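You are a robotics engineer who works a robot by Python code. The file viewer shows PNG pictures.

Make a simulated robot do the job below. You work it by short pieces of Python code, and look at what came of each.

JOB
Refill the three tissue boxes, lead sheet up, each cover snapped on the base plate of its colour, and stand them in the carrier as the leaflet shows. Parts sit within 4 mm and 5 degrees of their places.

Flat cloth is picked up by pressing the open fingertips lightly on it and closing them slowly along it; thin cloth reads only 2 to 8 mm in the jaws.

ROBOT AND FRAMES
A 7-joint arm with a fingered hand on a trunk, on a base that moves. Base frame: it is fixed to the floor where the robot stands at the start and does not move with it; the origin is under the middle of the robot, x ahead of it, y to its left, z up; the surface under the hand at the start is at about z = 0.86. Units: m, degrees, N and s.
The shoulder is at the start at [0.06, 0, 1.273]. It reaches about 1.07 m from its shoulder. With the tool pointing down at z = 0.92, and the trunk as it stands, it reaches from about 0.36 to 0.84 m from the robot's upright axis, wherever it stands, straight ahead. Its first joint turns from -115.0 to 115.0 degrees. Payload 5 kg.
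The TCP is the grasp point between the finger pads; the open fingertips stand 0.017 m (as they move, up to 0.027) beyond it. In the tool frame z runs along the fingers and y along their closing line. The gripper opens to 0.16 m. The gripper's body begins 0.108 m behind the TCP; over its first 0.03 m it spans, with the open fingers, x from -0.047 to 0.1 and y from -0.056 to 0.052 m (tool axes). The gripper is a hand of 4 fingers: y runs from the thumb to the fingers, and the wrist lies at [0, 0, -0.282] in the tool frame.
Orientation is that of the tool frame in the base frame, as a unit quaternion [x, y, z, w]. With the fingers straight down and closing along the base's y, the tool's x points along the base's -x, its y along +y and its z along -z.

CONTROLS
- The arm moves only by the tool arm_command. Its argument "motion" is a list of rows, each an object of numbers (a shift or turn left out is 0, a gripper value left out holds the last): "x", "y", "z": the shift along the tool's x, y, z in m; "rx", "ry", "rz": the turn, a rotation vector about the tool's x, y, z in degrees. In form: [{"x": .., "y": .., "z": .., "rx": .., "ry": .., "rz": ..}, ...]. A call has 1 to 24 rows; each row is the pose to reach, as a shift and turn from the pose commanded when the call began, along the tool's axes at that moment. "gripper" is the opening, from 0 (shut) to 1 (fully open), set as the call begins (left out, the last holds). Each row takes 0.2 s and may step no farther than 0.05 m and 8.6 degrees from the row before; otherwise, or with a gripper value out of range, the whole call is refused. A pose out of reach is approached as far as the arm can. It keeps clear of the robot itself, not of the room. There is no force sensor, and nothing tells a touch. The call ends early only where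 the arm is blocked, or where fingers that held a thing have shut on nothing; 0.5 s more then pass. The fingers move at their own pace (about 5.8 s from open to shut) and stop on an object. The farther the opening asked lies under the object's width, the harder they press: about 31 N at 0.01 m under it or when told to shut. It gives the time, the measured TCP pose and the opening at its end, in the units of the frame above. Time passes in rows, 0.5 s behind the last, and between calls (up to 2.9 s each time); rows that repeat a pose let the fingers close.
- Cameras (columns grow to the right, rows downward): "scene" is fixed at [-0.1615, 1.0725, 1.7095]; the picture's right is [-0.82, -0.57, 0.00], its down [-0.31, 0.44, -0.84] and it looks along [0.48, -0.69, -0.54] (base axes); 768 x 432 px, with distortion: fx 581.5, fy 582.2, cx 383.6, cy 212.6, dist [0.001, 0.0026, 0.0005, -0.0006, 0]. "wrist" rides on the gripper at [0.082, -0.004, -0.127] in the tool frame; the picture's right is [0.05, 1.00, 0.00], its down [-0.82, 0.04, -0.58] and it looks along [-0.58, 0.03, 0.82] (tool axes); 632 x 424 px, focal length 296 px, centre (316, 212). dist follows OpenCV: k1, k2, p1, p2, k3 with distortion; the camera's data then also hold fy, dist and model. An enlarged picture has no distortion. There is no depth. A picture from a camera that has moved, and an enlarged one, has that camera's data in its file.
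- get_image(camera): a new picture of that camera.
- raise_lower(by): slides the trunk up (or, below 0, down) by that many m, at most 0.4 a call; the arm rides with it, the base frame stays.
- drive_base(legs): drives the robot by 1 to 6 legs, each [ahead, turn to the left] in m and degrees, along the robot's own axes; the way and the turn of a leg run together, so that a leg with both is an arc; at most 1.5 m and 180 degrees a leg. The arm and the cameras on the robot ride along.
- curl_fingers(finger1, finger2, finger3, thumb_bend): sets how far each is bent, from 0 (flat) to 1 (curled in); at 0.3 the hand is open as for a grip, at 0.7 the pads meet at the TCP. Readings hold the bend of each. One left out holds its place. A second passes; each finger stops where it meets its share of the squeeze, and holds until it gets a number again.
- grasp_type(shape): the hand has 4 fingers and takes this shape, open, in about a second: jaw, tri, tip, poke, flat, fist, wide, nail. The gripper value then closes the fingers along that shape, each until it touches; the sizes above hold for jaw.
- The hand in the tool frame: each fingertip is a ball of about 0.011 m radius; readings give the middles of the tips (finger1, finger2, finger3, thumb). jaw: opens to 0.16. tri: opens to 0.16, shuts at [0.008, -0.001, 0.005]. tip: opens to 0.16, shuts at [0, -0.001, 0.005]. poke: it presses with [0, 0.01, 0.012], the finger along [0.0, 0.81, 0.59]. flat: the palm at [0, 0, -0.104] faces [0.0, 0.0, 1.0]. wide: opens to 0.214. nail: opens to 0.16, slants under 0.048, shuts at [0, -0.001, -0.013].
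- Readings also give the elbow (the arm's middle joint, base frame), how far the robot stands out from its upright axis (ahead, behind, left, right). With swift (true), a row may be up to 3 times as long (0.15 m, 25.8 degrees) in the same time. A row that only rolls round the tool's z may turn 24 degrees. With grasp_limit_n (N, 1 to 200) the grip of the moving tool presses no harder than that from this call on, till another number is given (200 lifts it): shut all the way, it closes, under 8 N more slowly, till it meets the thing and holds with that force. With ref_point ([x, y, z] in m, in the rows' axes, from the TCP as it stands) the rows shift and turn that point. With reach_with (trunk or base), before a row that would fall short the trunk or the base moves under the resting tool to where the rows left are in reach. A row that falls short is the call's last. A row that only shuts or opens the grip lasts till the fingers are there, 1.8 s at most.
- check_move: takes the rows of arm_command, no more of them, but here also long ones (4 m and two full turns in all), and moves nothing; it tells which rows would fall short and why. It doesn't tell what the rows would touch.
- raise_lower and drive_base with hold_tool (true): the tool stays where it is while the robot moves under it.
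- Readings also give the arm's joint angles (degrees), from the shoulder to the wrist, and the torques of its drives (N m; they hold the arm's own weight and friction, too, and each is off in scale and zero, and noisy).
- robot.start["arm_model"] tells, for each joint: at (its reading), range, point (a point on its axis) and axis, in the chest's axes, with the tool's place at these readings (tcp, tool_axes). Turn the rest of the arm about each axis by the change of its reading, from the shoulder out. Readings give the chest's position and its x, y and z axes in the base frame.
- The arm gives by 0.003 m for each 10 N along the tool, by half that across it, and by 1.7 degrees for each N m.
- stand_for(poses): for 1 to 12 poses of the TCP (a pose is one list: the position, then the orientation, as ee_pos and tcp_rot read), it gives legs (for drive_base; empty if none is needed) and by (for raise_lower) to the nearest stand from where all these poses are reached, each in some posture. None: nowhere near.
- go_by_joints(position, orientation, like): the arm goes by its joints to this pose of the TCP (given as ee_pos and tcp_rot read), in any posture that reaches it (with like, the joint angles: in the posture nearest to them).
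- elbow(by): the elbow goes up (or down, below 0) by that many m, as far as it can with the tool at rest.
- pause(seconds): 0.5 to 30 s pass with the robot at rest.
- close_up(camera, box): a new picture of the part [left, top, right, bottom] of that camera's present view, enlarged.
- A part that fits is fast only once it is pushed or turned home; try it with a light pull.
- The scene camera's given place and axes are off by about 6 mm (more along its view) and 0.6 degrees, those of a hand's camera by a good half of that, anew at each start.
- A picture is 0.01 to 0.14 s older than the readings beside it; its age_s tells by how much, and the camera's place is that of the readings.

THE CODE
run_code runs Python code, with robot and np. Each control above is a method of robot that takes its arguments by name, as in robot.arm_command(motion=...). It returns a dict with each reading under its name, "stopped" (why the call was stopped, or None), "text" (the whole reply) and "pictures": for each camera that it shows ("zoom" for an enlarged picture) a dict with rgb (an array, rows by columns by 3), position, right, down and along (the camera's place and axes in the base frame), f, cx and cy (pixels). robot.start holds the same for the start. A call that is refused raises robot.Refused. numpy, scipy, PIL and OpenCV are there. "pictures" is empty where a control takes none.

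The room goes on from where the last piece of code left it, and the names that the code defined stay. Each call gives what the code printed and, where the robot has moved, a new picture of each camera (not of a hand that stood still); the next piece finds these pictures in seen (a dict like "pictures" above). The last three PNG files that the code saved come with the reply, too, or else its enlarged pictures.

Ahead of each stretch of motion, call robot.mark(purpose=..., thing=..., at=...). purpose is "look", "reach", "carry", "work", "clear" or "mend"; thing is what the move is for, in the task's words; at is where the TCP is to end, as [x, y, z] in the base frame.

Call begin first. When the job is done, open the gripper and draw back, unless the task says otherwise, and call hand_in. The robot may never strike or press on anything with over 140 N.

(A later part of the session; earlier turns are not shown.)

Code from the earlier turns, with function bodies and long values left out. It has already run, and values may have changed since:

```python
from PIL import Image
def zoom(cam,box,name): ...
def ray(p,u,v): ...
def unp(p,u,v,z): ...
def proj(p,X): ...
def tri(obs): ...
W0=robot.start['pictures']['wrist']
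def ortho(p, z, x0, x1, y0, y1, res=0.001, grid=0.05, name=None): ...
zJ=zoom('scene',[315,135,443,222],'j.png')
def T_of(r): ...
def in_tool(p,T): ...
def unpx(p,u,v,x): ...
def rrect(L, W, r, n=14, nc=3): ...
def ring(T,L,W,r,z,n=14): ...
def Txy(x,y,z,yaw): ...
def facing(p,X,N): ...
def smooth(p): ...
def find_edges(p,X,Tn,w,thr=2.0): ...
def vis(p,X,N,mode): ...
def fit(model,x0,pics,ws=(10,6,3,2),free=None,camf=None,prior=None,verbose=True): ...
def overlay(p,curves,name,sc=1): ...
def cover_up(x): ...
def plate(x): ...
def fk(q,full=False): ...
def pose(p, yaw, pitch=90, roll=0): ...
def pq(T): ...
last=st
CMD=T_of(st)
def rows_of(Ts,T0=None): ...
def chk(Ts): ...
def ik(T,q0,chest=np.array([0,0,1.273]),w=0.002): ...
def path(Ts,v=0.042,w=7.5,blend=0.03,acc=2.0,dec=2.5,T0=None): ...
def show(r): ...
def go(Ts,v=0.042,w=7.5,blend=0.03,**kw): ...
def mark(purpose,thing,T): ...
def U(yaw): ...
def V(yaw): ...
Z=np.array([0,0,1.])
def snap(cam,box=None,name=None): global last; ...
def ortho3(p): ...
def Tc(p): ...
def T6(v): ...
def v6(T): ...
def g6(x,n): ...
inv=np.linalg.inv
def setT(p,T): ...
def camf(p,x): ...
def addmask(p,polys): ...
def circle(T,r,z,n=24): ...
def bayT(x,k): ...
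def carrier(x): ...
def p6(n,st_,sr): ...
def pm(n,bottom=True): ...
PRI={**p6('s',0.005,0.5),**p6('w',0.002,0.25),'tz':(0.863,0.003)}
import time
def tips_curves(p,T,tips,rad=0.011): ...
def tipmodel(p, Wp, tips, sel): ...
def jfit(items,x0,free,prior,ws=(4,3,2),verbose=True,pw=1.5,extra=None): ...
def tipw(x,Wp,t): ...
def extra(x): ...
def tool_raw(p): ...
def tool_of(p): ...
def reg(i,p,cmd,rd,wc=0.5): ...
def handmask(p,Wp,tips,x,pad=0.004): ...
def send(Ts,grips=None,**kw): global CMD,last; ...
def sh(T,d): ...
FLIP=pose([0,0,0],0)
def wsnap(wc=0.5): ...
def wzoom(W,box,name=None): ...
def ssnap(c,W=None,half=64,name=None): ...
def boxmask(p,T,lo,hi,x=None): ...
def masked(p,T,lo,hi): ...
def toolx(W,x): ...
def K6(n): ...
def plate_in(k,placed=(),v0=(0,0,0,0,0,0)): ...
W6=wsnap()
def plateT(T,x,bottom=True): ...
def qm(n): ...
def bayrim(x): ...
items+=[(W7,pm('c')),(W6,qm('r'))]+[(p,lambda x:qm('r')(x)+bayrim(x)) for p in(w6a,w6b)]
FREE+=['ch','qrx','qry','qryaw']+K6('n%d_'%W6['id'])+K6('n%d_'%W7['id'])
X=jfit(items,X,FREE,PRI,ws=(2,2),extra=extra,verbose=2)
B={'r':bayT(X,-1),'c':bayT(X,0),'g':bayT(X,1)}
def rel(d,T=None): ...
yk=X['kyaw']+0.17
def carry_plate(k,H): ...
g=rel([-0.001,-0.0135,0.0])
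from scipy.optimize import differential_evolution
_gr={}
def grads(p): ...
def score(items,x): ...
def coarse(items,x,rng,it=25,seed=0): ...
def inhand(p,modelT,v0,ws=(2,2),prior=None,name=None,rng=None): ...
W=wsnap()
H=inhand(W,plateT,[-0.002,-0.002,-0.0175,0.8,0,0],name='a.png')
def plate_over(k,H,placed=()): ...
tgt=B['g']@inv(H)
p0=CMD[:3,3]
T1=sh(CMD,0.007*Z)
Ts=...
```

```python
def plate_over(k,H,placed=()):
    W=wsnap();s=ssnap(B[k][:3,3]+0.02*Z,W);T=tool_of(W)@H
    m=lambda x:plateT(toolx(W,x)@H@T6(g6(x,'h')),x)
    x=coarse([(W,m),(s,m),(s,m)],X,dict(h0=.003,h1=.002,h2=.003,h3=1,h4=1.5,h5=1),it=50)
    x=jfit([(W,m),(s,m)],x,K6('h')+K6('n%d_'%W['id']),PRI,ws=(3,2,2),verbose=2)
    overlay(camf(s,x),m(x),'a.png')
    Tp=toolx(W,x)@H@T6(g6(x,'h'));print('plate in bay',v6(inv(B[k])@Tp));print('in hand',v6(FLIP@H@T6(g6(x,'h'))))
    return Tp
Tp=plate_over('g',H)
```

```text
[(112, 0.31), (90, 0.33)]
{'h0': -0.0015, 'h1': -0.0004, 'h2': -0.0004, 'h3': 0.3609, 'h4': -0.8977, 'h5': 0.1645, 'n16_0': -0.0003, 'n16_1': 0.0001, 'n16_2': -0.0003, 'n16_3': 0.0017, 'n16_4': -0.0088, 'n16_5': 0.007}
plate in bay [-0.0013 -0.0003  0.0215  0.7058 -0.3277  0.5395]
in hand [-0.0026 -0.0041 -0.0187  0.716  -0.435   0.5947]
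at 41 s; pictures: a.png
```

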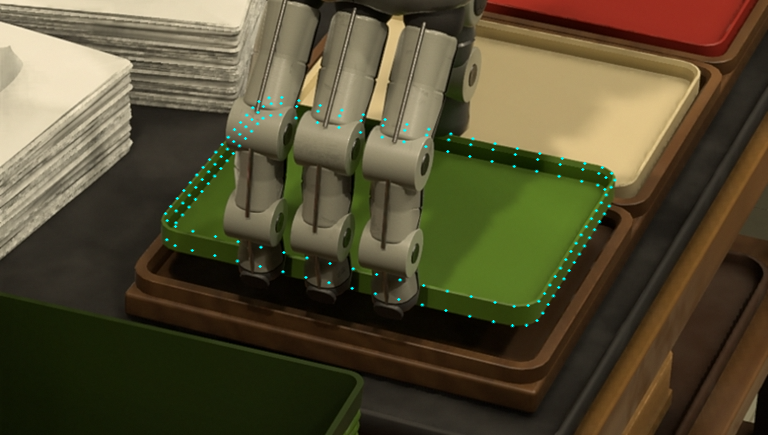

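```python
r=send([rel([0.0006,0.0002,-0.006,0,0,-0.2]),rel([0.0012,0.0003,-0.0115,0,0,-0.35]),rel([0.0012,0.0003,-0.014,0,0,-0.35])])
mark('clear','green base plate',CMD)
r=send([CMD],gripper=0.835)
W17=wsnap();s=ssnap(B['g'][:3,3]+0.01*Z,W17)
X.update(qgx=B['g'][0,3],qgy=B['g'][1,3],qgyaw=X['kyaw'],qcx=B['c'][0,3],qcy=B['c'][1,3],qcyaw=X['kyaw'])
x=coarse([(W17,qm('g')),(s,qm('g'))],X,dict(qgx=.003,qgy=.003,qgyaw=1.5))
x=jfit([(W17,qm('g')),(s,qm('g'))],x,['qgx','qgy','qgyaw']+K6('n17_'),PRI,ws=(2,2),verbose=2)
X.update({k:x[k] for k in['qgx','qgy','qgyaw']+K6('n17_')})
def Tq(n,x=None):x=x or X;return Txy(x['q%sx'%n],x['q%sy'%n],x['kz'],x['q%syaw'%n])
print(v6(inv(B['g'])@Tq('g')));overlay(camf(s,X),qm('g')(X),'a.png')
def tissueT(T,x,bottom=True):
    return [(*ring(T,x['sL'],x['sW'],0.005,x['sH']),'all')]+([(*ring(T,x['sL'],x['sW'],0.005,0),'front')] if bottom else [])
q=camf(zJ,X)
for n,cs in (('1',[(152,296),(290,196),(422,237),(288,345)]),('2',[(272,182),(308,116),(535,138),(511,209)]),('3',[(381,53),(441,5),(636,42),(582,99)])):
    C=np.array([unp(q,*c,0.913) for c in cs]);print(n,C.mean(0),[round(np.linalg.norm(C[i]-C[i-1]),4) for i in range(4)],[round(np.degrees(np.arctan2(*(C[i]-C[i-1])[1::-1])),1) for i in range(4)])
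print(unp(q,288,417,0.865),unp(q,288,345,0.913))
```

```text
t 41.8 stopped None pos [0.4915, -0.0645, 0.9048] err mm [-1.7  0.9  0.8] rot err [-0.11 -0.01 -0.18] w 0.1201
  tips [[0.0298, 0.0694, 0.0062], [-0.0006, 0.0694, 0.0057], [-0.0303, 0.0694, 0.0074], [-0.0006, -0.0759, 0.0059]] bend [0.41, 0.41, 0.41, 0.39]
  q [21.9, 40.4, 14.9, 122.3, -34.1, 23.8, -90.4] tau [1.55, -22.52, 1.31, -8.18, -0.28, 0.15, 0.01] chest [-0.0, 0.0005, 1.2721] elbow [0.3234, -0.096, 1.546]
t 43.3 stopped None pos [0.4916, -0.0649, 0.9049] err mm [-1.6  0.5  0.9] rot err [-0.    0.   -0.18] w 0.134
  tips [[0.0306, 0.0769, 0.0072], [0.0001, 0.0772, 0.0068], [-0.0289, 0.0769, 0.0074], [0.0006, -0.0814, 0.0031]] bend [0.37, 0.37, 0.37, 0.37]
  q [21.9, 40.3, 14.8, 122.3, -34.1, 23.8, -90.4] tau [2.82, -22.2, 2.55, -8.0, -0.14, 0.3, -0.25] chest [0.0001, 0.0003, 1.2721] elbow [0.3234, -0.096, 1.546]
[(142, 0.24), (75, 0.27)]
{'qgx': 0.4915, 'qgy': -0.0692, 'qgyaw': 10.8629, 'n17_0': 0.0001, 'n17_1': -0.0004, 'n17_2': -0.0003, 'n17_3': 0.0031, 'n17_4': 0.0018, 'n17_5': -0.0044}
[-0.0001  0.0007  0.      0.      0.     -0.0885]
1 [ 0.6894 -0.0291  0.913 ] [np.float64(0.0912), np.float64(0.1349), np.float64(0.0899), np.float64(0.1374)] [np.float64(1.0), np.float64(-86.7), np.float64(-177.4), np.float64(93.9)]
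2 [ 0.7095 -0.1698  0.913 ] [np.float64(0.1416), np.float64(0.0871), np.float64(0.1394), np.float64(0.0904)] [np.float64(21.9), np.float64(-67.2), np.float64(-156.7), np.float64(114.2)]
3 [ 0.7436 -0.332   0.913 ] [np.float64(0.1395), np.float64(0.0822), np.float64(0.1356), np.float64(0.0902)] [np.float64(7.5), np.float64(-82.9), np.float64(-169.2), np.float64(99.8)]
[0.643 0.035 0.865] [0.6395 0.038  0.913 ]
at 43 s; pictures: scene, wrist, a.png
```

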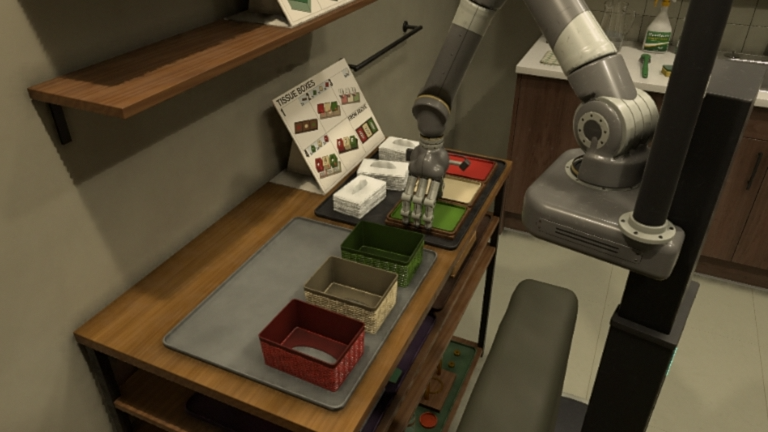

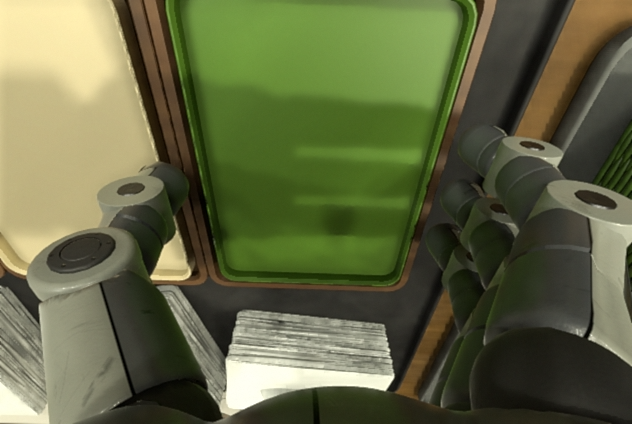

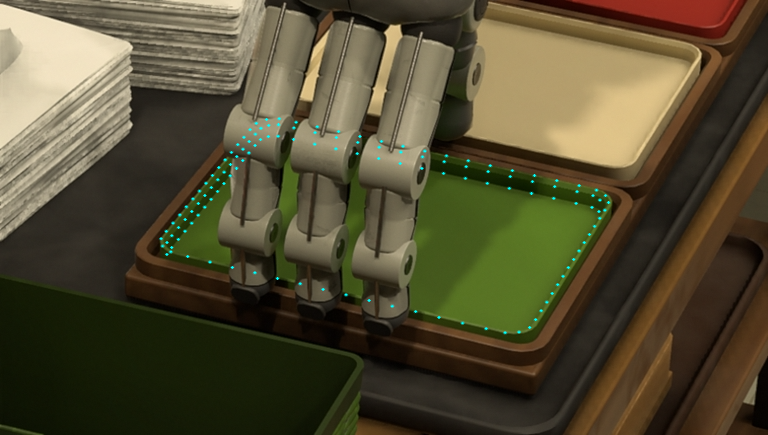

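```python
X.update(sL=0.138,sW=0.089,sH=0.045,t1x=0.6926,t1y=-0.033,t1yaw=-87,t2x=0.713,t2y=-0.1745,t2yaw=23,t3x=0.747,t3y=-0.337,t3yaw=9)
def Tt(n,x=None):x=x or X;return Txy(x['t%dx'%n],x['t%dy'%n],x['tz'],x['t%dyaw'%n])
def tmod(n):return lambda x:tissueT(Tt(n,x),x)
def tb(p,n):return masked(p,Tt(n),[-.071,-.047,0],[.071,.047,.047])
def tuft(p,T):return masked(p,T,[-.04,-.008,.045],[.04,.008,.068])
it=[(tuft(zJ,Tt(1)),tmod(1)),(tuft(tb(zJ,1),Tt(2)),tmod(2)),(tuft(tb(zJ,2),Tt(3)),tmod(3)),(W17,tmod(1)),(W0,tmod(3)),(W6,tmod(3))]
fr=['sL','sW','sH']+['t%d%s'%(n,k) for n in(1,2,3) for k in('x','y','yaw')]
X=jfit(it,X,fr,PRI,ws=(5,3,2))
overlay(camf(zJ,X),tmod(1)(X)+tmod(2)(X)+tmod(3)(X),'a.png',1.5)
g=pose([X['t1x'],X['t1y'],0.896],X['t1yaw'])
mark('reach','tissue pack',g);p0=CMD[:3,3]
Ts=path([pose([p0[0]+0.01,p0[1],0.965],yk-4),pose([0.66,-0.04,0.985],-75),sh(g,0.075*Z)],v=0.035,w=8.3,dec=2);print(len(Ts))
r=send(Ts,gripper=0.72)
```

```text
[(93, 0.39), (74, 0.51), (72, 0.6), (54, 0.6), (85, 0.49), (49, 0.44)]
{'sL': 0.1391, 'sW': 0.0874, 'sH': 0.0474, 't1x': 0.6907, 't1y': -0.0308, 't1yaw': -86.1796, 't2x': 0.7106, 't2y': -0.1711, 't2yaw': 23.2999, 't3x': 0.7425, 't3y': -0.3312, 't3yaw': 10.5133}
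15
t 46.9 stopped None pos [0.6895, -0.0312, 0.9728] err mm [-1.2 -0.4  1.8] rot err [-0.08  0.08 -0.15] w 0.1146
  tips [[0.0304, 0.0674, 0.0057], [0.0, 0.0676, 0.0065], [-0.03, 0.0669, 0.0073], [0.0006, -0.0707, 0.0039]] bend [0.41, 0.41, 0.42, 0.42]
  q [1.8, 49.1, -1.5, 84.4, -12.7, 54.3, -22.3] tau [1.59, -28.76, 0.24, -15.01, -0.38, 0.12, -0.17] chest [0.0002, 0.0005, 1.2721] elbow [0.3783, -0.0106, 1.4965]
at 47 s; pictures: scene, wrist, a.png
```

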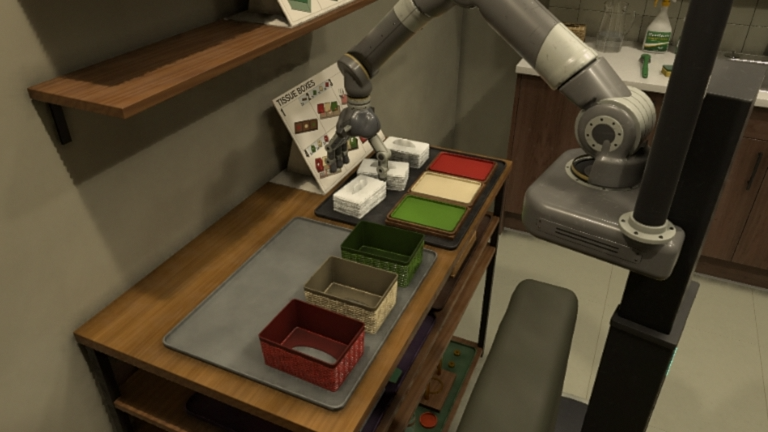

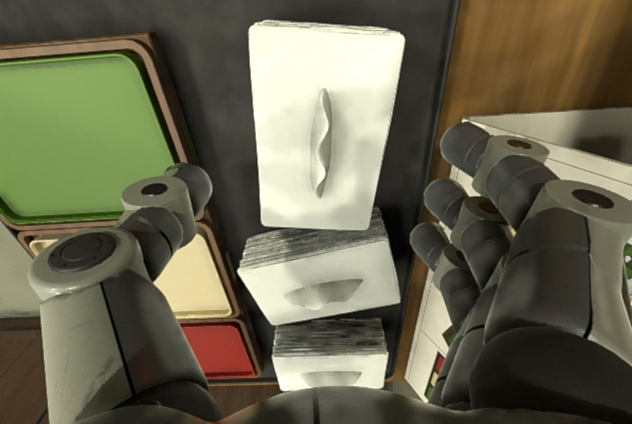

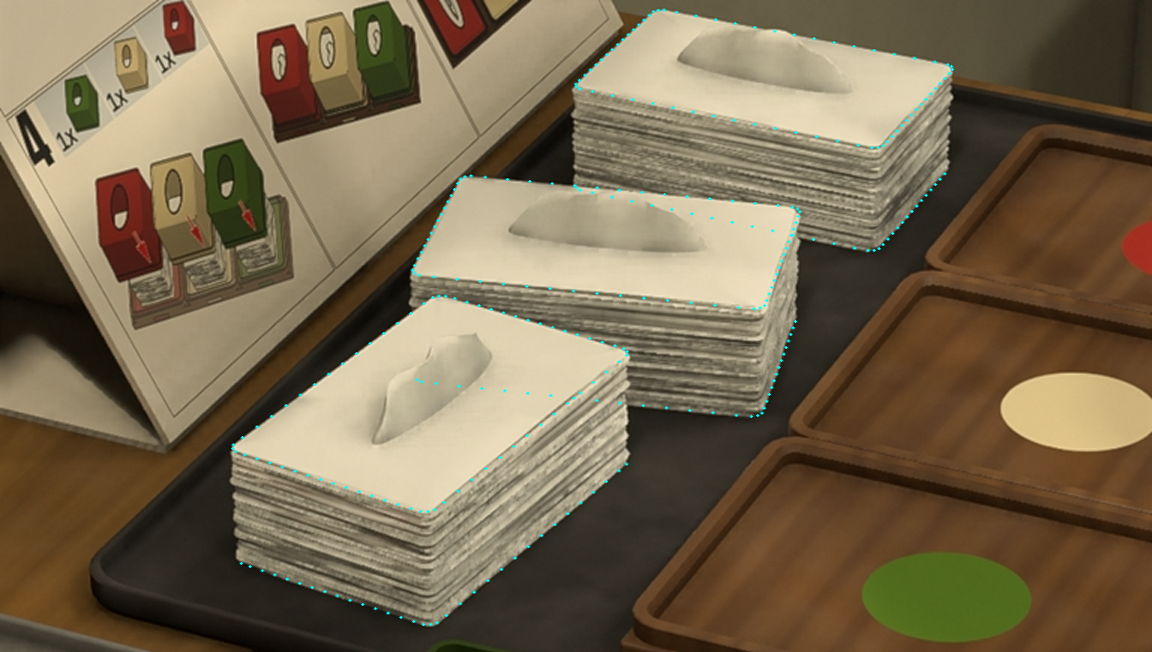

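```python
W18=wsnap();w18=wzoom(W18,[0,20,300,240])
sP1=ssnap((B['r'][:3,3]+B['c'][:3,3])/2);sP2=ssnap(B['g'][:3,3]*0.7+B['c'][:3,3]*0.3)
allq=lambda x:qm('r')(x)+qm('c')(x)+qm('g')(x)+bayrim(x)
X=coarse([(w18,allq),(W18,allq)],X,dict(n18_0=.003,n18_1=.003,n18_2=.002));print(g6(X,'n18_'))
X=coarse([(sP1,qm('c')),(sP2,qm('c'))],X,dict(qcx=.003,qcy=.003,qcyaw=1))
t1top=lambda x:tissueT(Tt(1,x),x,False)
items+=[(w18,allq),(sP1,allq),(sP2,allq),(W18,t1top),it[0],(W17,qm('g'))]
FREE+=K6('n17_')+K6('n18_')+['qcx','qcy','qcyaw','qgx','qgy','qgyaw','sL','sW','sH','t1x','t1y','t1yaw']
t0=time.time();X=jfit(items,X,FREE,PRI,ws=(2.5,2),extra=extra,verbose=2);print(time.time()-t0)
overlay(camf(W18,X),allq(X)+tmod(1)(X)+tmod(2)(X),'a.png',2)
B={'r':bayT(X,-1),'c':bayT(X,0),'g':bayT(X,1)}
for k in 'rcg':print(k,v6(inv(B[k])@Tq(k)))
print(v6(FLIP@inv(toolx(W18,X))@Tt(1)))
```

```text
[-0.002   0.0001  0.0003  0.      0.      0.    ]
[(219, 0.26), (247, 0.26), (277, 0.25), (327, 0.45), (165, 0.25), (65, 0.27), (120, 0.13), (121, 0.24), (128, 0.04), (153, 0.27), (154, 0.25), (146, 0.25), (67, 0.25), (62, 0.24), (84, 0.26), (494, 0.23), (429, 0.22), (65, 0.28), (97, 0.27), (145, 0.24)]
{'kx': 0.5196, 'ky': -0.2129, 'kz': 0.8784, 'kyaw': 10.977, 'pitch': 0.1463, 'dot': 0.0302, 'bL': 0.181, 'bW': 0.1354, 'br': 0.0089, 'bH': 0.0069, 'bt': 0.0047, 'L': 0.1716, 'W': 0.1281, 'r': 0.0115, 'H': 0.0099, 't': 0.0027, 'fl': 0.002, 'tz': 0.8645, 's0': 0.0015, 's1': 0.0047, 's2': -0.0068, 's3': 0.5311, 's4': -0.089, 's5': -0.1436, 'prx': 0.6627, 'pry': 0.2075, 'pryaw': 8.8328, 'pgx': 0.6323, 'pgy': 0.3667, 'pgyaw': 12.7626, 'pcx': 0.6022, 'pcy': 0.5256, 'pcyaw': 10.7922, 'w0': -0.0026, 'w1': 0.0005, 'w2': -0.0021, 'w3': 0.0126, 'w4': -0.1458, 'w5': -0.1736, 'n0_0': 0.0003, 'n0_1': 0.0002, 'n0_2': 0.0001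, 'n0_3': -0.0068, 'n0_4': 0.0099, 'n0_5': 0.0208, 'n1_0': -0.0001, 'n1_1': 0.0008, 'n1_2': -0.0001, 'n1_3': 0.0077, 'n1_4': 0.0052, 'n1_5': 0.0144, 'n2_0': -0.0004, 'n2_1': 0.0001, 'n2_2': 0.0002, 'n2_3': 0.009, 'n2_4': -0.0189, 'n2_5': -0.0083, 'ch': 0.0081, 'qrx': 0.5478, 'qry': -0.3567, 'qryaw': 10.984, 'n6_0': -0.0002, 'n6_1': 0.0003, 'n6_2': 0.0003, 'n6_3': 0.0025, 'n6_4': 0.0013, 'n6_5': -0.0139, 'n7_0': 0.0004, 'n7_1': -0.0008, 'n7_2': -0.0001, 'n7_3': 0.0089, 'n7_4': 0.0081, 'n7_5': -0.0033, 'n17_0': 0.0001, 'n17_1': 0.0001, 'n17_2': -0.0003, 'n17_3': 0.0005, 'n17_4': 0.002, 'n17_5': -0.0094, 'n18_0': -0.0009, 'n18_1': 0.0001, 'n18_2': -0.0, 'n18_3': -0.0086, 'n18_4': -0.0082, 'n18_5': -0.0068, 'qcx': 0.5211, 'qcy': -0.2141, 'qcyaw': 10.9717, 'qgx': 0.4915, 'qgy': -0.0686, 'qgyaw': 10.9758, 'sL': 0.1385, 'sW': 0.0872, 'sH': 0.0478, 't1x': 0.6904, 't1y': -0.0295, 't1yaw': -86.0364}
extra [ 0.8 -0.2  1.1 -0.2  1.4 -0.2  1.4 -0.4  0.4 -0.7  0.   0.3 -0.1  0.1
 -0.3 -0.1 -0.6 -0.5 -0.2 -0.5  0.2 -0.4 -0.7  0.6]
38.163570404052734
r [ 0.0003 -0.0002  0.      0.      0.      0.0071]
c [ 0.0012 -0.0014  0.      0.      0.     -0.0053]
g [-0.0002  0.0008  0.      0.      0.     -0.0011]
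[-0.0017  0.0005 -0.1075  0.1745 -0.1997  0.0388]
at 47 s; pictures: a.png
```

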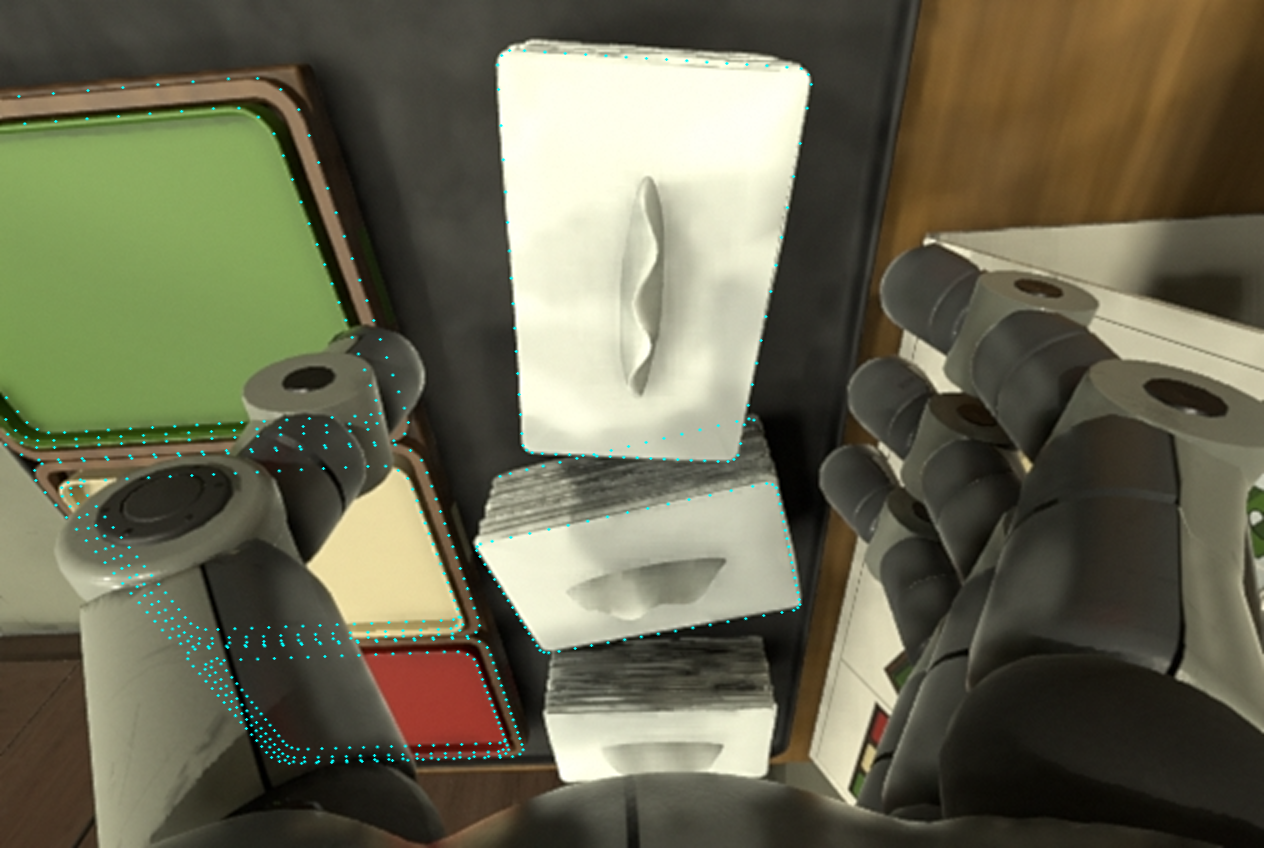

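```python
g=rel([-0.0017,0.002,-0.0755]);mark('reach','tissue pack',g)
r=go([g],v=0.026)
r=send([CMD],gripper=0.35,grasp_limit_n=10)
ttop=lambda T,x:tissueT(T,x,False)
W=wsnap();H=inhand(W,ttop,[0,-0.002,-0.032,0,0,0],name='a.png',prior={'h3':(0,0.1),'h4':(0,0.1),'h2':(-0.032,0.0003)},rng=dict(h0=.003,h1=.004,h5=1.5))
```

```text
t 48.4 stopped None pos [0.6924, -0.0286, 0.8952] err mm [-0.2  0.3 -0.3] rot err [ 0.08  0.08 -0.23] w 0.1146
  tips [[0.0304, 0.0674, 0.0057], [0.0, 0.0676, 0.0065], [-0.03, 0.0669, 0.0073], [0.0006, -0.0707, 0.0039]] bend [0.41, 0.41, 0.42, 0.42]
  q [1.9, 57.2, -1.1, 82.1, -10.9, 47.5, -20.0] tau [2.27, -30.76, -0.22, -14.05, -0.26, 0.15, -0.11] chest [0.0001, 0.0007, 1.2721] elbow [0.4058, -0.0122, 1.4478]
t 49.9 stopped None pos [0.6926, -0.0291, 0.8956] err mm [ 0.  -0.2  0.1] rot err [-0.08  0.08 -0.23] w 0.0833
  tips [[0.0301, 0.0476, 0.006], [0.0001, 0.0486, 0.0055], [-0.0311, 0.0497, 0.0066], [0.0002, -0.058, 0.0034]] bend [0.51, 0.51, 0.51, 0.48]
  q [2.0, 57.1, -1.0, 82.1, -10.8, 47.4, -20.1] tau [2.51, -31.19, 0.69, -13.02, -0.15, 0.07, -0.21] chest [0.0001, 0.0005, 1.2721] elbow [0.4068, -0.0111, 1.4499]
[(52, 0.27)]
{'h0': 0.0013, 'h1': -0.0047, 'h2': -0.0318, 'h3': 0.0072, 'h4': -0.0127, 'h5': 0.3332}
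at 50 s; pictures: scene, wrist, a.png
```

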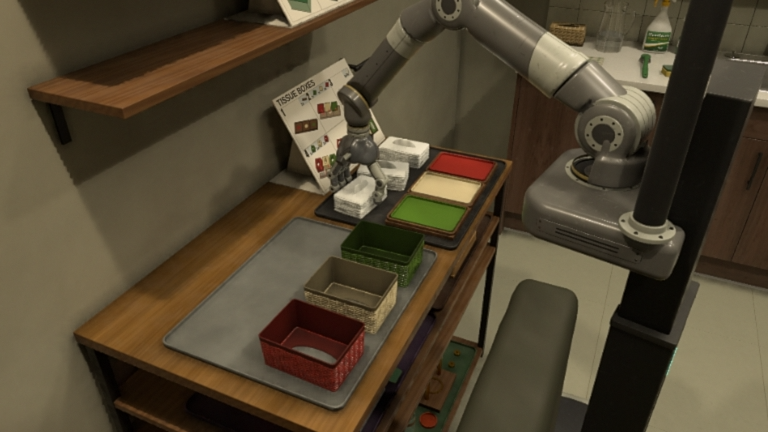

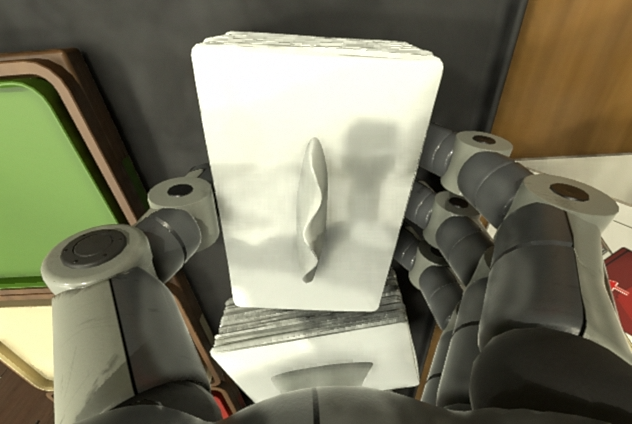

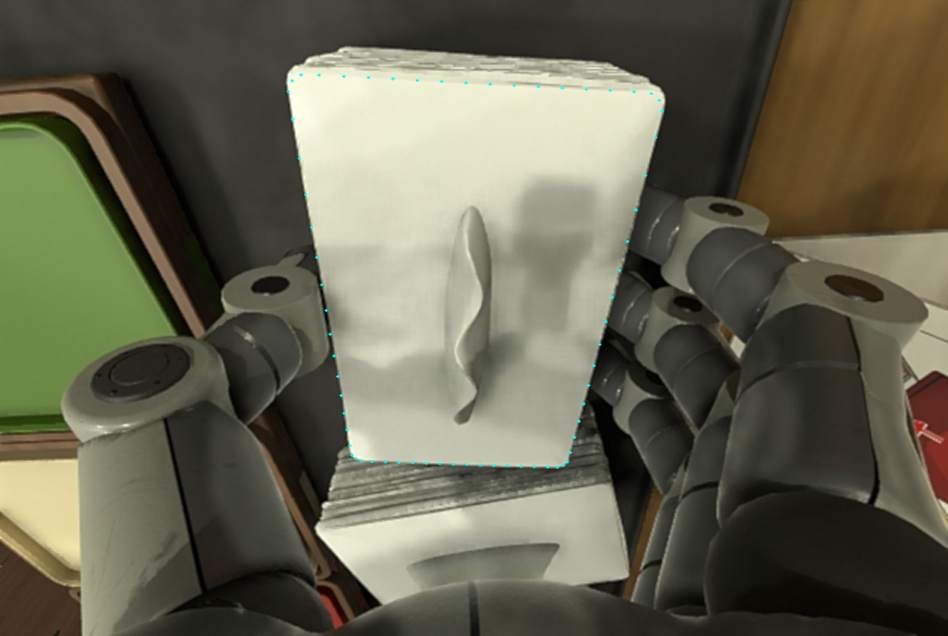

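```python
def seat(k):
    T=Tq(k);T[:3,3]=(T[:3,3]+B[k][:3,3])/2+0.0025*Z;return T
def level(T):
    y=v6(T@inv(FLIP));return pose(T[:3,3],np.degrees(np.arctan2(-T[1,0],-T[0,0])))
def pack_over(k,H):
    W=wsnap();s=ssnap(B[k][:3,3]+0.04*Z,W);s=tuft(s,tool_of(W)@H)
    m=lambda x:tissueT(toolx(W,x)@H@T6(g6(x,'h')),x)
    mt=lambda x:ttop(toolx(W,x)@H@T6(g6(x,'h')),x)
    Wm=masked(W,tool_of(W)@H,[-.072,-.047,-.002],[.072,.047,.05])
    for j in PK:boxmask(Wm,PK[j],[-.072,-.047,-.002],[.072,.047,.05])
    n=K6('n%d_'%W['id'])
    x=coarse([(Wm,allq)],X,dict(zip(n[:3],[.0025]*3)),it=15)
    x=coarse([(W,mt),(s,m)],x,dict(h0=.003,h1=.002,h2=.003,h3=1.5,h4=2,h5=1.5),it=40)
    x=jfit([(W,mt),(s,m),(Wm,allq)],x,K6('h')+n,PRI,ws=(3,2,2),verbose=2)
    overlay(camf(s,x),m(x),'a.png');overlay(camf(W,x),mt(x)+allq(x),'b.png',1.5)
    Tp=toolx(W,x)@H@T6(g6(x,'h'));e=v6(inv(seat(k))@Tp);print('pack in seat',e);print('in hand',v6(FLIP@H@T6(g6(x,'h'))))
    return e,H@T6(g6(x,'h'))
PK={}
tgt=level(seat('g')@inv(H));mark('carry','tissue pack',tgt);p0=CMD[:3,3]
Ts=path([pose(p0+[-0.008,0.003,0.065],-84),sh(tgt,0.05*Z+[0.01,0,0]),sh(tgt,0.015*Z)],v=0.03,w=8.2,dec=2.5);print(len(Ts))
r=send(Ts)
e,H=pack_over('g',H)
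```

```text
17
t 53.8 stopped None pos [0.4897, -0.0643, 0.926] err mm [ 0.2  0.2 -1.7] rot err [-0.24  0.09  0.43] w 0.0835
  tips [[0.0301, 0.0476, 0.006], [0.0001, 0.0486, 0.0055], [-0.0293, 0.0478, 0.0062], [0.0002, -0.058, 0.0034]] bend [0.51, 0.51, 0.51, 0.48]
  q [24.5, 37.5, 17.7, 123.2, -34.3, 26.8, -91.8] tau [1.28, -22.77, 2.22, -8.42, -0.12, 0.3, -0.06] chest [0.0003, 0.0006, 1.2721] elbow [0.3049, -0.0965, 1.555]
[(50, 0.3), (56, 0.44), (88, 0.26)]
{'h0': -0.0015, 'h1': 0.0004, 'h2': 0.001, 'h3': 0.4086, 'h4': -0.9051, 'h5': 0.4121, 'n20_0': 0.0, 'n20_1': 0.0004, 'n20_2': 0.0004, 'n20_3': -0.0084, 'n20_4': 0.002, 'n20_5': -0.0027}
pack in seat [-0.0012  0.0005  0.0151  0.5371 -0.7795  0.0153]
in hand [-0.0003 -0.0044 -0.0308  0.4184 -0.9166  0.7454]
at 54 s; pictures: scene, wrist, a.png, b.png
```

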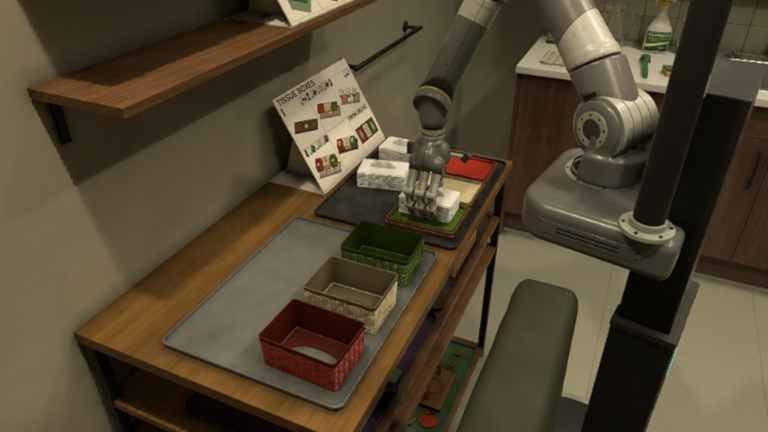

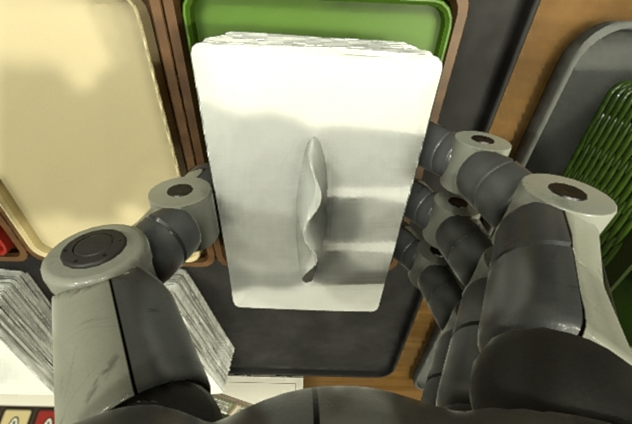

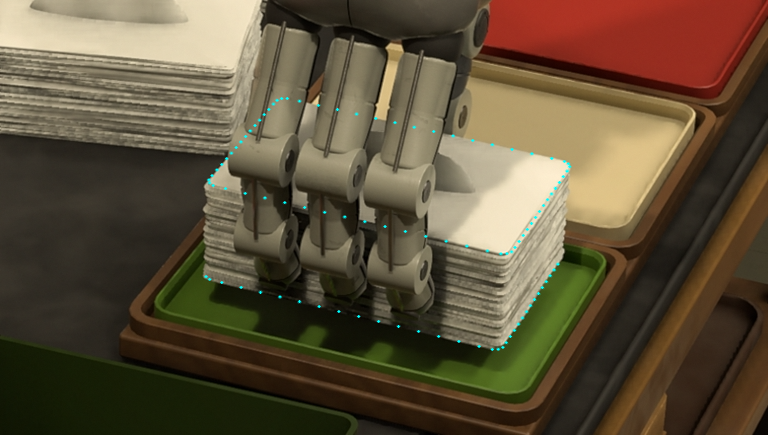

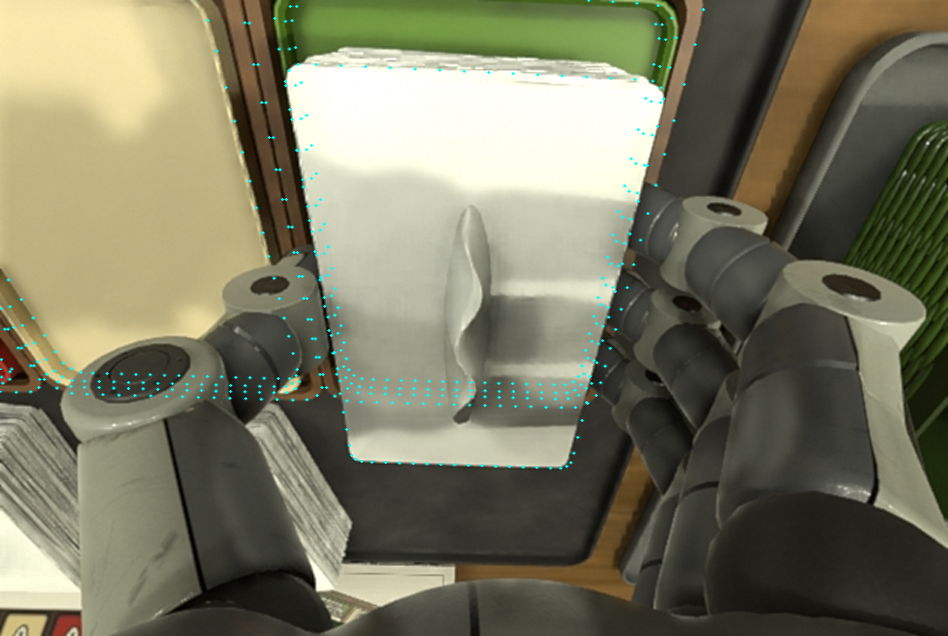

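```python
def set_pack(e):
    d=np.array([-e[0]*0.9,-e[1]*0.9,-e[2]-0.0005,0,0,-e[5]*0.8])
    send([rel(d*[.7,.7,.45,1,1,.7]),rel(d*[1,1,.82,1,1,1]),rel(d)])
    mark('clear','tissue pack',CMD)
    send([CMD],gripper=0.72)
def pack_in(k):
    W=wsnap();s=ssnap(B[k][:3,3]+0.03*Z,W);T=seat(k);s=tuft(s,T)
    for j in PK:
        if PK[j][1,3]>T[1,3]:boxmask(s,PK[j],[-.072,-.047,-.002],[.072,.047,.05]);s=tuft(s,PK[j])
    m=lambda x:tissueT(T@T6(g6(x,'h')),x);mt=lambda x:ttop(T@T6(g6(x,'h')),x)
    Wm=masked(W,T,[-.073,-.048,-.002],[.073,.048,.05])
    for j in PK:boxmask(Wm,PK[j],[-.072,-.047,-.002],[.072,.047,.05])
    n=K6('n%d_'%W['id'])
    x=coarse([(Wm,allq)],X,dict(zip(n[:3],[.002]*3)),it=15)
    x=coarse([(W,mt),(s,m)],x,dict(h0=.004,h1=.004,h2=.001,h5=2),it=25)
    x=jfit([(W,mt),(s,m),(Wm,allq)],x,['h0','h1','h2','h5']+n,PRI,ws=(3,2,2),verbose=2)
    overlay(camf(s,x),m(x),'a.png');overlay(camf(W,x),mt(x)+allq(x),'b.png',1)
    PK[k]=T@T6(g6(x,'h'));print('pack vs bay',v6(inv(B[k])@PK[k]),'vs plate',v6(inv(Tq(k))@PK[k]))
set_pack(e);pack_in('g')
def reach_pack(n):
    g=pose(np.array([X['t%dx'%n],X['t%dy'%n],0.896])+0.003*V(X['t%dyaw'%n]),X['t%dyaw'%n])
    mark('reach','tissue pack',g);p0=CMD[:3,3]
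    Ts=path([pose(np.array([p0[0],p0[1],0.975])+0.03*U(11),yk),sh(g,0.09*Z-0.03*U(-20)),sh(g,0.07*Z)],v=0.038,w=8,dec=2.5);print(len(Ts))
    send(Ts)
    W=wsnap();Tr=FLIP@inv(tool_of(W))@Tt(n);v=v6(Tr);print('predicted',v)
    H=inhand(W,ttop,v,name='c.png',prior={'h3':(v[3],0.05),'h4':(v[4],0.05),'h2':(v[2],0.0005)},rng=dict(h0=.004,h1=.004,h5=2))
    return v6(FLIP@H)
if np.linalg.norm(v6(inv(B['g'])@PK['g'])[:2])<0.0025:v=reach_pack(2)
```

```text
t 54.6 stopped None pos [0.491, -0.0655, 0.9118] err mm [ 0.4 -0.7 -0.3] rot err [-0.35  0.08 -0.15] w 0.0835
  tips [[0.0301, 0.0476, 0.006], [0.0001, 0.0486, 0.0055], [-0.0293, 0.0478, 0.0062], [0.0002, -0.058, 0.0034]] bend [0.51, 0.51, 0.51, 0.48]
  q [23.6, 39.5, 16.5, 122.6, -35.0, 25.1, -90.9] tau [1.28, -22.24, 1.2, -7.92, -0.2, 0.25, -0.14] chest [0.0003, 0.0005, 1.2721] elbow [0.3161, -0.1028, 1.5457]
t 56.2 stopped None pos [0.4908, -0.065, 0.9118] err mm [ 0.2 -0.2 -0.3] rot err [-0.24  0.09 -0.15] w 0.1152
  tips [[0.0304, 0.0675, 0.0063], [-0.0001, 0.0686, 0.0071], [-0.0307, 0.0677, 0.0073], [0.0005, -0.0699, 0.0037]] bend [0.41, 0.41, 0.41, 0.41]
  q [23.5, 39.5, 16.5, 122.7, -35.0, 25.0, -90.7] tau [2.31, -21.59, 2.47, -8.39, -0.36, 0.23, -0.25] chest [0.0001, 0.0005, 1.2721] elbow [0.316, -0.0981, 1.5493]
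[(61, 0.47), (49, 0.52), (78, 0.26)]
{'h0': -0.0003, 'h1': -0.0005, 'h2': 0.0001, 'h5': 0.0659, 'n21_0': -0.0, 'n21_1': 0.0, 'n21_2': -0.0003, 'n21_3': 0.0031, 'n21_4': 0.007, 'n21_5': 0.0021}
pack vs bay [-0.0004 -0.0001  0.0026  0.      0.      0.0647] vs plate [-0.0002 -0.0009  0.0026  0.      0.      0.0659]
10
t 58.6 stopped None pos [0.7086, -0.1673, 0.9644] err mm [-0.8  1.  -1.6] rot err [-0.25  0.07 -0.02] w 0.1152
  tips [[0.0304, 0.0675, 0.0063], [-0.0001, 0.0686, 0.0071], [-0.0307, 0.0677, 0.0073], [0.0005, -0.0699, 0.0037]] bend [0.41, 0.41, 0.41, 0.41]
  q [28.2, 57.3, 22.9, 73.7, -40.7, 62.9, -131.0] tau [2.81, -31.55, 2.71, -13.99, -0.17, 0.2, -0.08] chest [-0.0, 0.0005, 1.2721] elbow [0.3728, -0.15, 1.4478]
predicted [-0.0001 -0.0041 -0.101  -0.2163 -0.0542  0.0019]
[(61, 0.48)]
{'h0': 0.0001, 'h1': -0.0037, 'h2': -0.1005, 'h3': -0.2162, 'h4': -0.0602, 'h5': 0.3756}
at 59 s; pictures: scene, wrist, a.png, b.png, c.png
```

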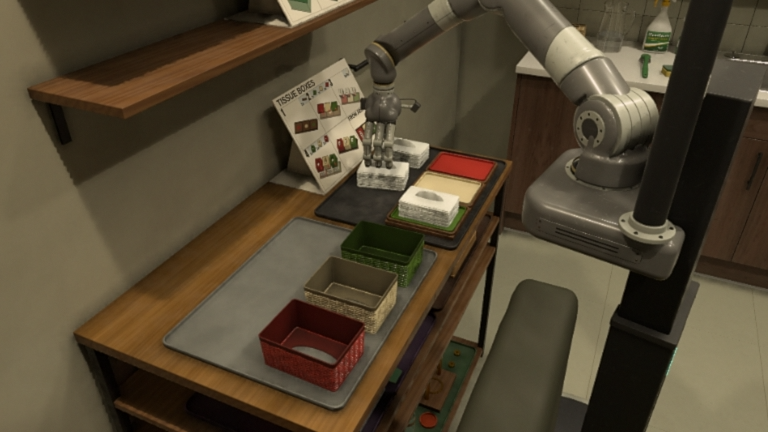

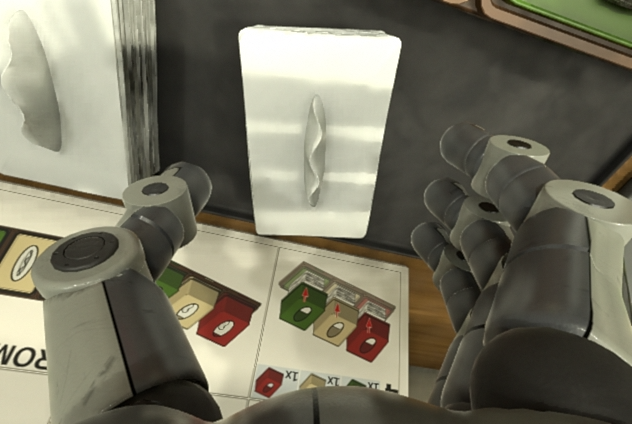

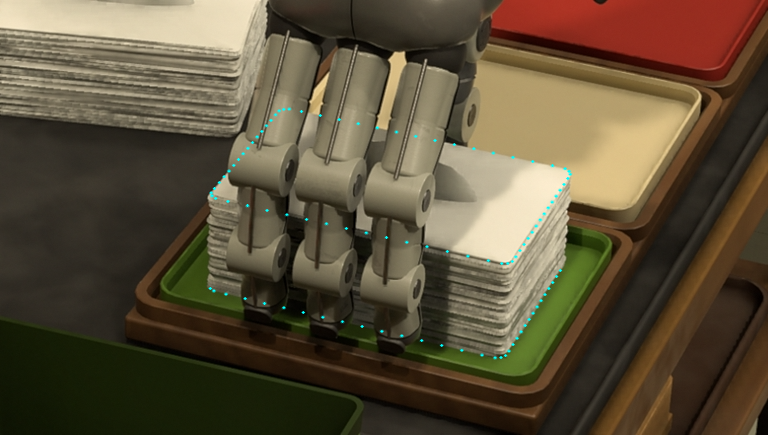

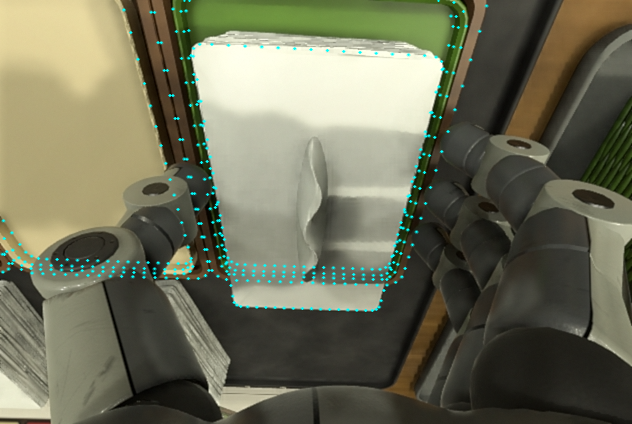

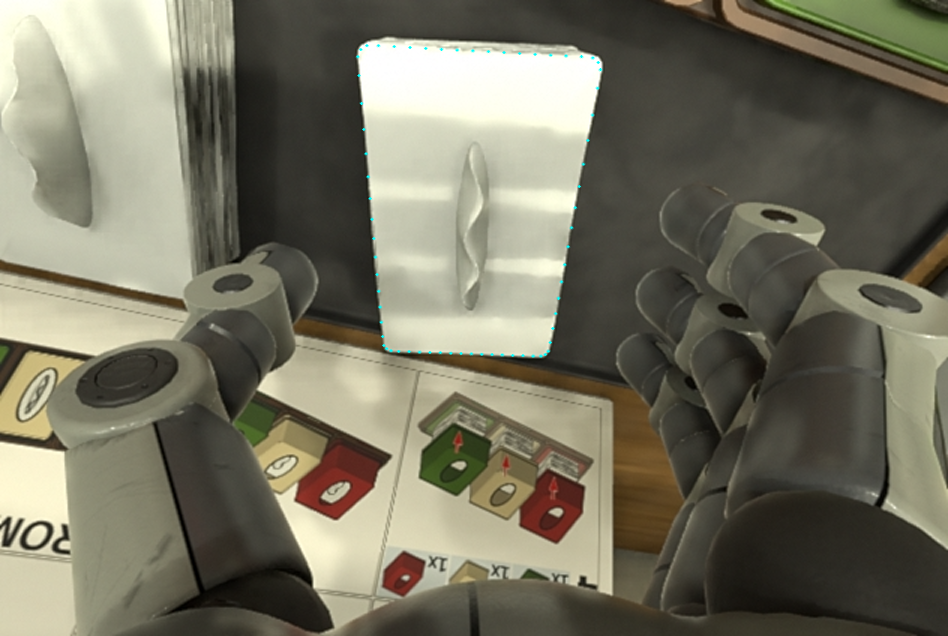

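```python
lf=snap('wrist',[160,245,420,419]);Image.fromarray(lf['rgb'][::-1,::-1]).save('leaf.png')
def take_pack(v,k):
    g=rel([v[0]+0.0005,v[1]+0.004,v[2]+0.032,0,0,v[5]-0.3]);mark('reach','tissue pack',g)
    go([g],v=0.026);send([CMD],gripper=0.35,grasp_limit_n=10)
    assert 0.078<last['gripper_width']<0.09
    W=wsnap();H=inhand(W,ttop,[0,-0.004,-0.032,0,0,0],prior={'h3':(0,0.1),'h4':(0,0.1),'h2':(-0.032,0.0003)},rng=dict(h0=.003,h1=.004,h5=1.5))
    tgt=level(seat(k)@inv(H));mark('carry','tissue pack',tgt)
    Ts=path([sh(CMD,0.055*Z-0.003*U(11)),sh(tgt,0.04*Z+0.012*U(11)),sh(tgt,0.015*Z)],v=0.032,w=8,blend=0.025,dec=2.5);print(len(Ts))
    send(Ts);return pack_over(k,H)
e,H=take_pack(v,'c')
```

```text
t 60.0 stopped None pos [0.7103, -0.1651, 0.8965] err mm [ 0.5  2.7 -1. ] rot err [-0.22 -0.05  0.06] w 0.1152
  tips [[0.0304, 0.0675, 0.0063], [-0.0001, 0.0686, 0.0071], [-0.0307, 0.0677, 0.0073], [0.0005, -0.0699, 0.0037]] bend [0.41, 0.41, 0.41, 0.41]
  q [27.2, 63.7, 21.6, 72.1, -40.9, 57.0, -128.2] tau [1.05, -31.89, 2.85, -13.32, -0.08, 0.08, -0.08] chest [0.0002, 0.0003, 1.2721] elbow [0.3915, -0.1523, 1.4097]
t 61.5 stopped None pos [0.71, -0.1649, 0.8963] err mm [ 0.2  2.9 -1.2] rot err [-0.09 -0.14  0.06] w 0.0831
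  tips [[0.03, 0.0479, 0.0059], [-0.0004, 0.0481, 0.0063], [-0.0306, 0.049, 0.0062], [0.0004, -0.0588, 0.0037]] bend [0.51, 0.51, 0.51, 0.48]
  q [27.2, 63.7, 21.6, 72.2, -40.9, 57.0, -128.1] tau [1.52, -31.35, 3.22, -13.73, -0.2, 0.32, -0.18] chest [0.0002, 0.0005, 1.2721] elbow [0.3915, -0.1523, 1.4097]
[(51, 0.29)]
{'h0': -0.0011, 'h1': -0.0047, 'h2': -0.0321, 'h3': -0.0022, 'h4': -0.0001, 'h5': 0.2554}
10
t 64.0 stopped None pos [0.5195, -0.2088, 0.9279] err mm [-1.1 -0.2 -0. ] rot err [-0.24  0.09 -0.07] w 0.0827
  tips [[0.03, 0.0479, 0.0059], [-0.0004, 0.0481, 0.0063], [-0.03, 0.0471, 0.0063], [0.0004, -0.0588, 0.0037]] bend [0.51, 0.51, 0.51, 0.48]
  q [40.5, 43.2, 19.3, 110.5, -34.9, 35.6, -113.5] tau [1.99, -24.06, 2.04, -10.12, -0.36, 0.06, -0.08] chest [0.0002, 0.0004, 1.2721] elbow [0.2886, -0.1793, 1.5311]
[(42, 0.44), (56, 0.34), (83, 0.23)]
{'h0': 0.0019, 'h1': -0.0013, 'h2': -0.0015, 'h3': -1.9408, 'h4': -0.2883, 'h5': 0.2596, 'n24_0': 0.0002, 'n24_1': 0.0002, 'n24_2': 0.0007, 'n24_3': 0.0, 'n24_4': -0.0041, 'n24_5': 0.0052}
pack in seat [ 0.0017 -0.001   0.0128 -1.7068 -0.2313  0.3426]
in hand [ 0.0008 -0.0061 -0.0336 -1.9424 -0.2927  0.515 ]
at 64 s; pictures: scene, wrist, leaf.png, a.png, b.png
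```

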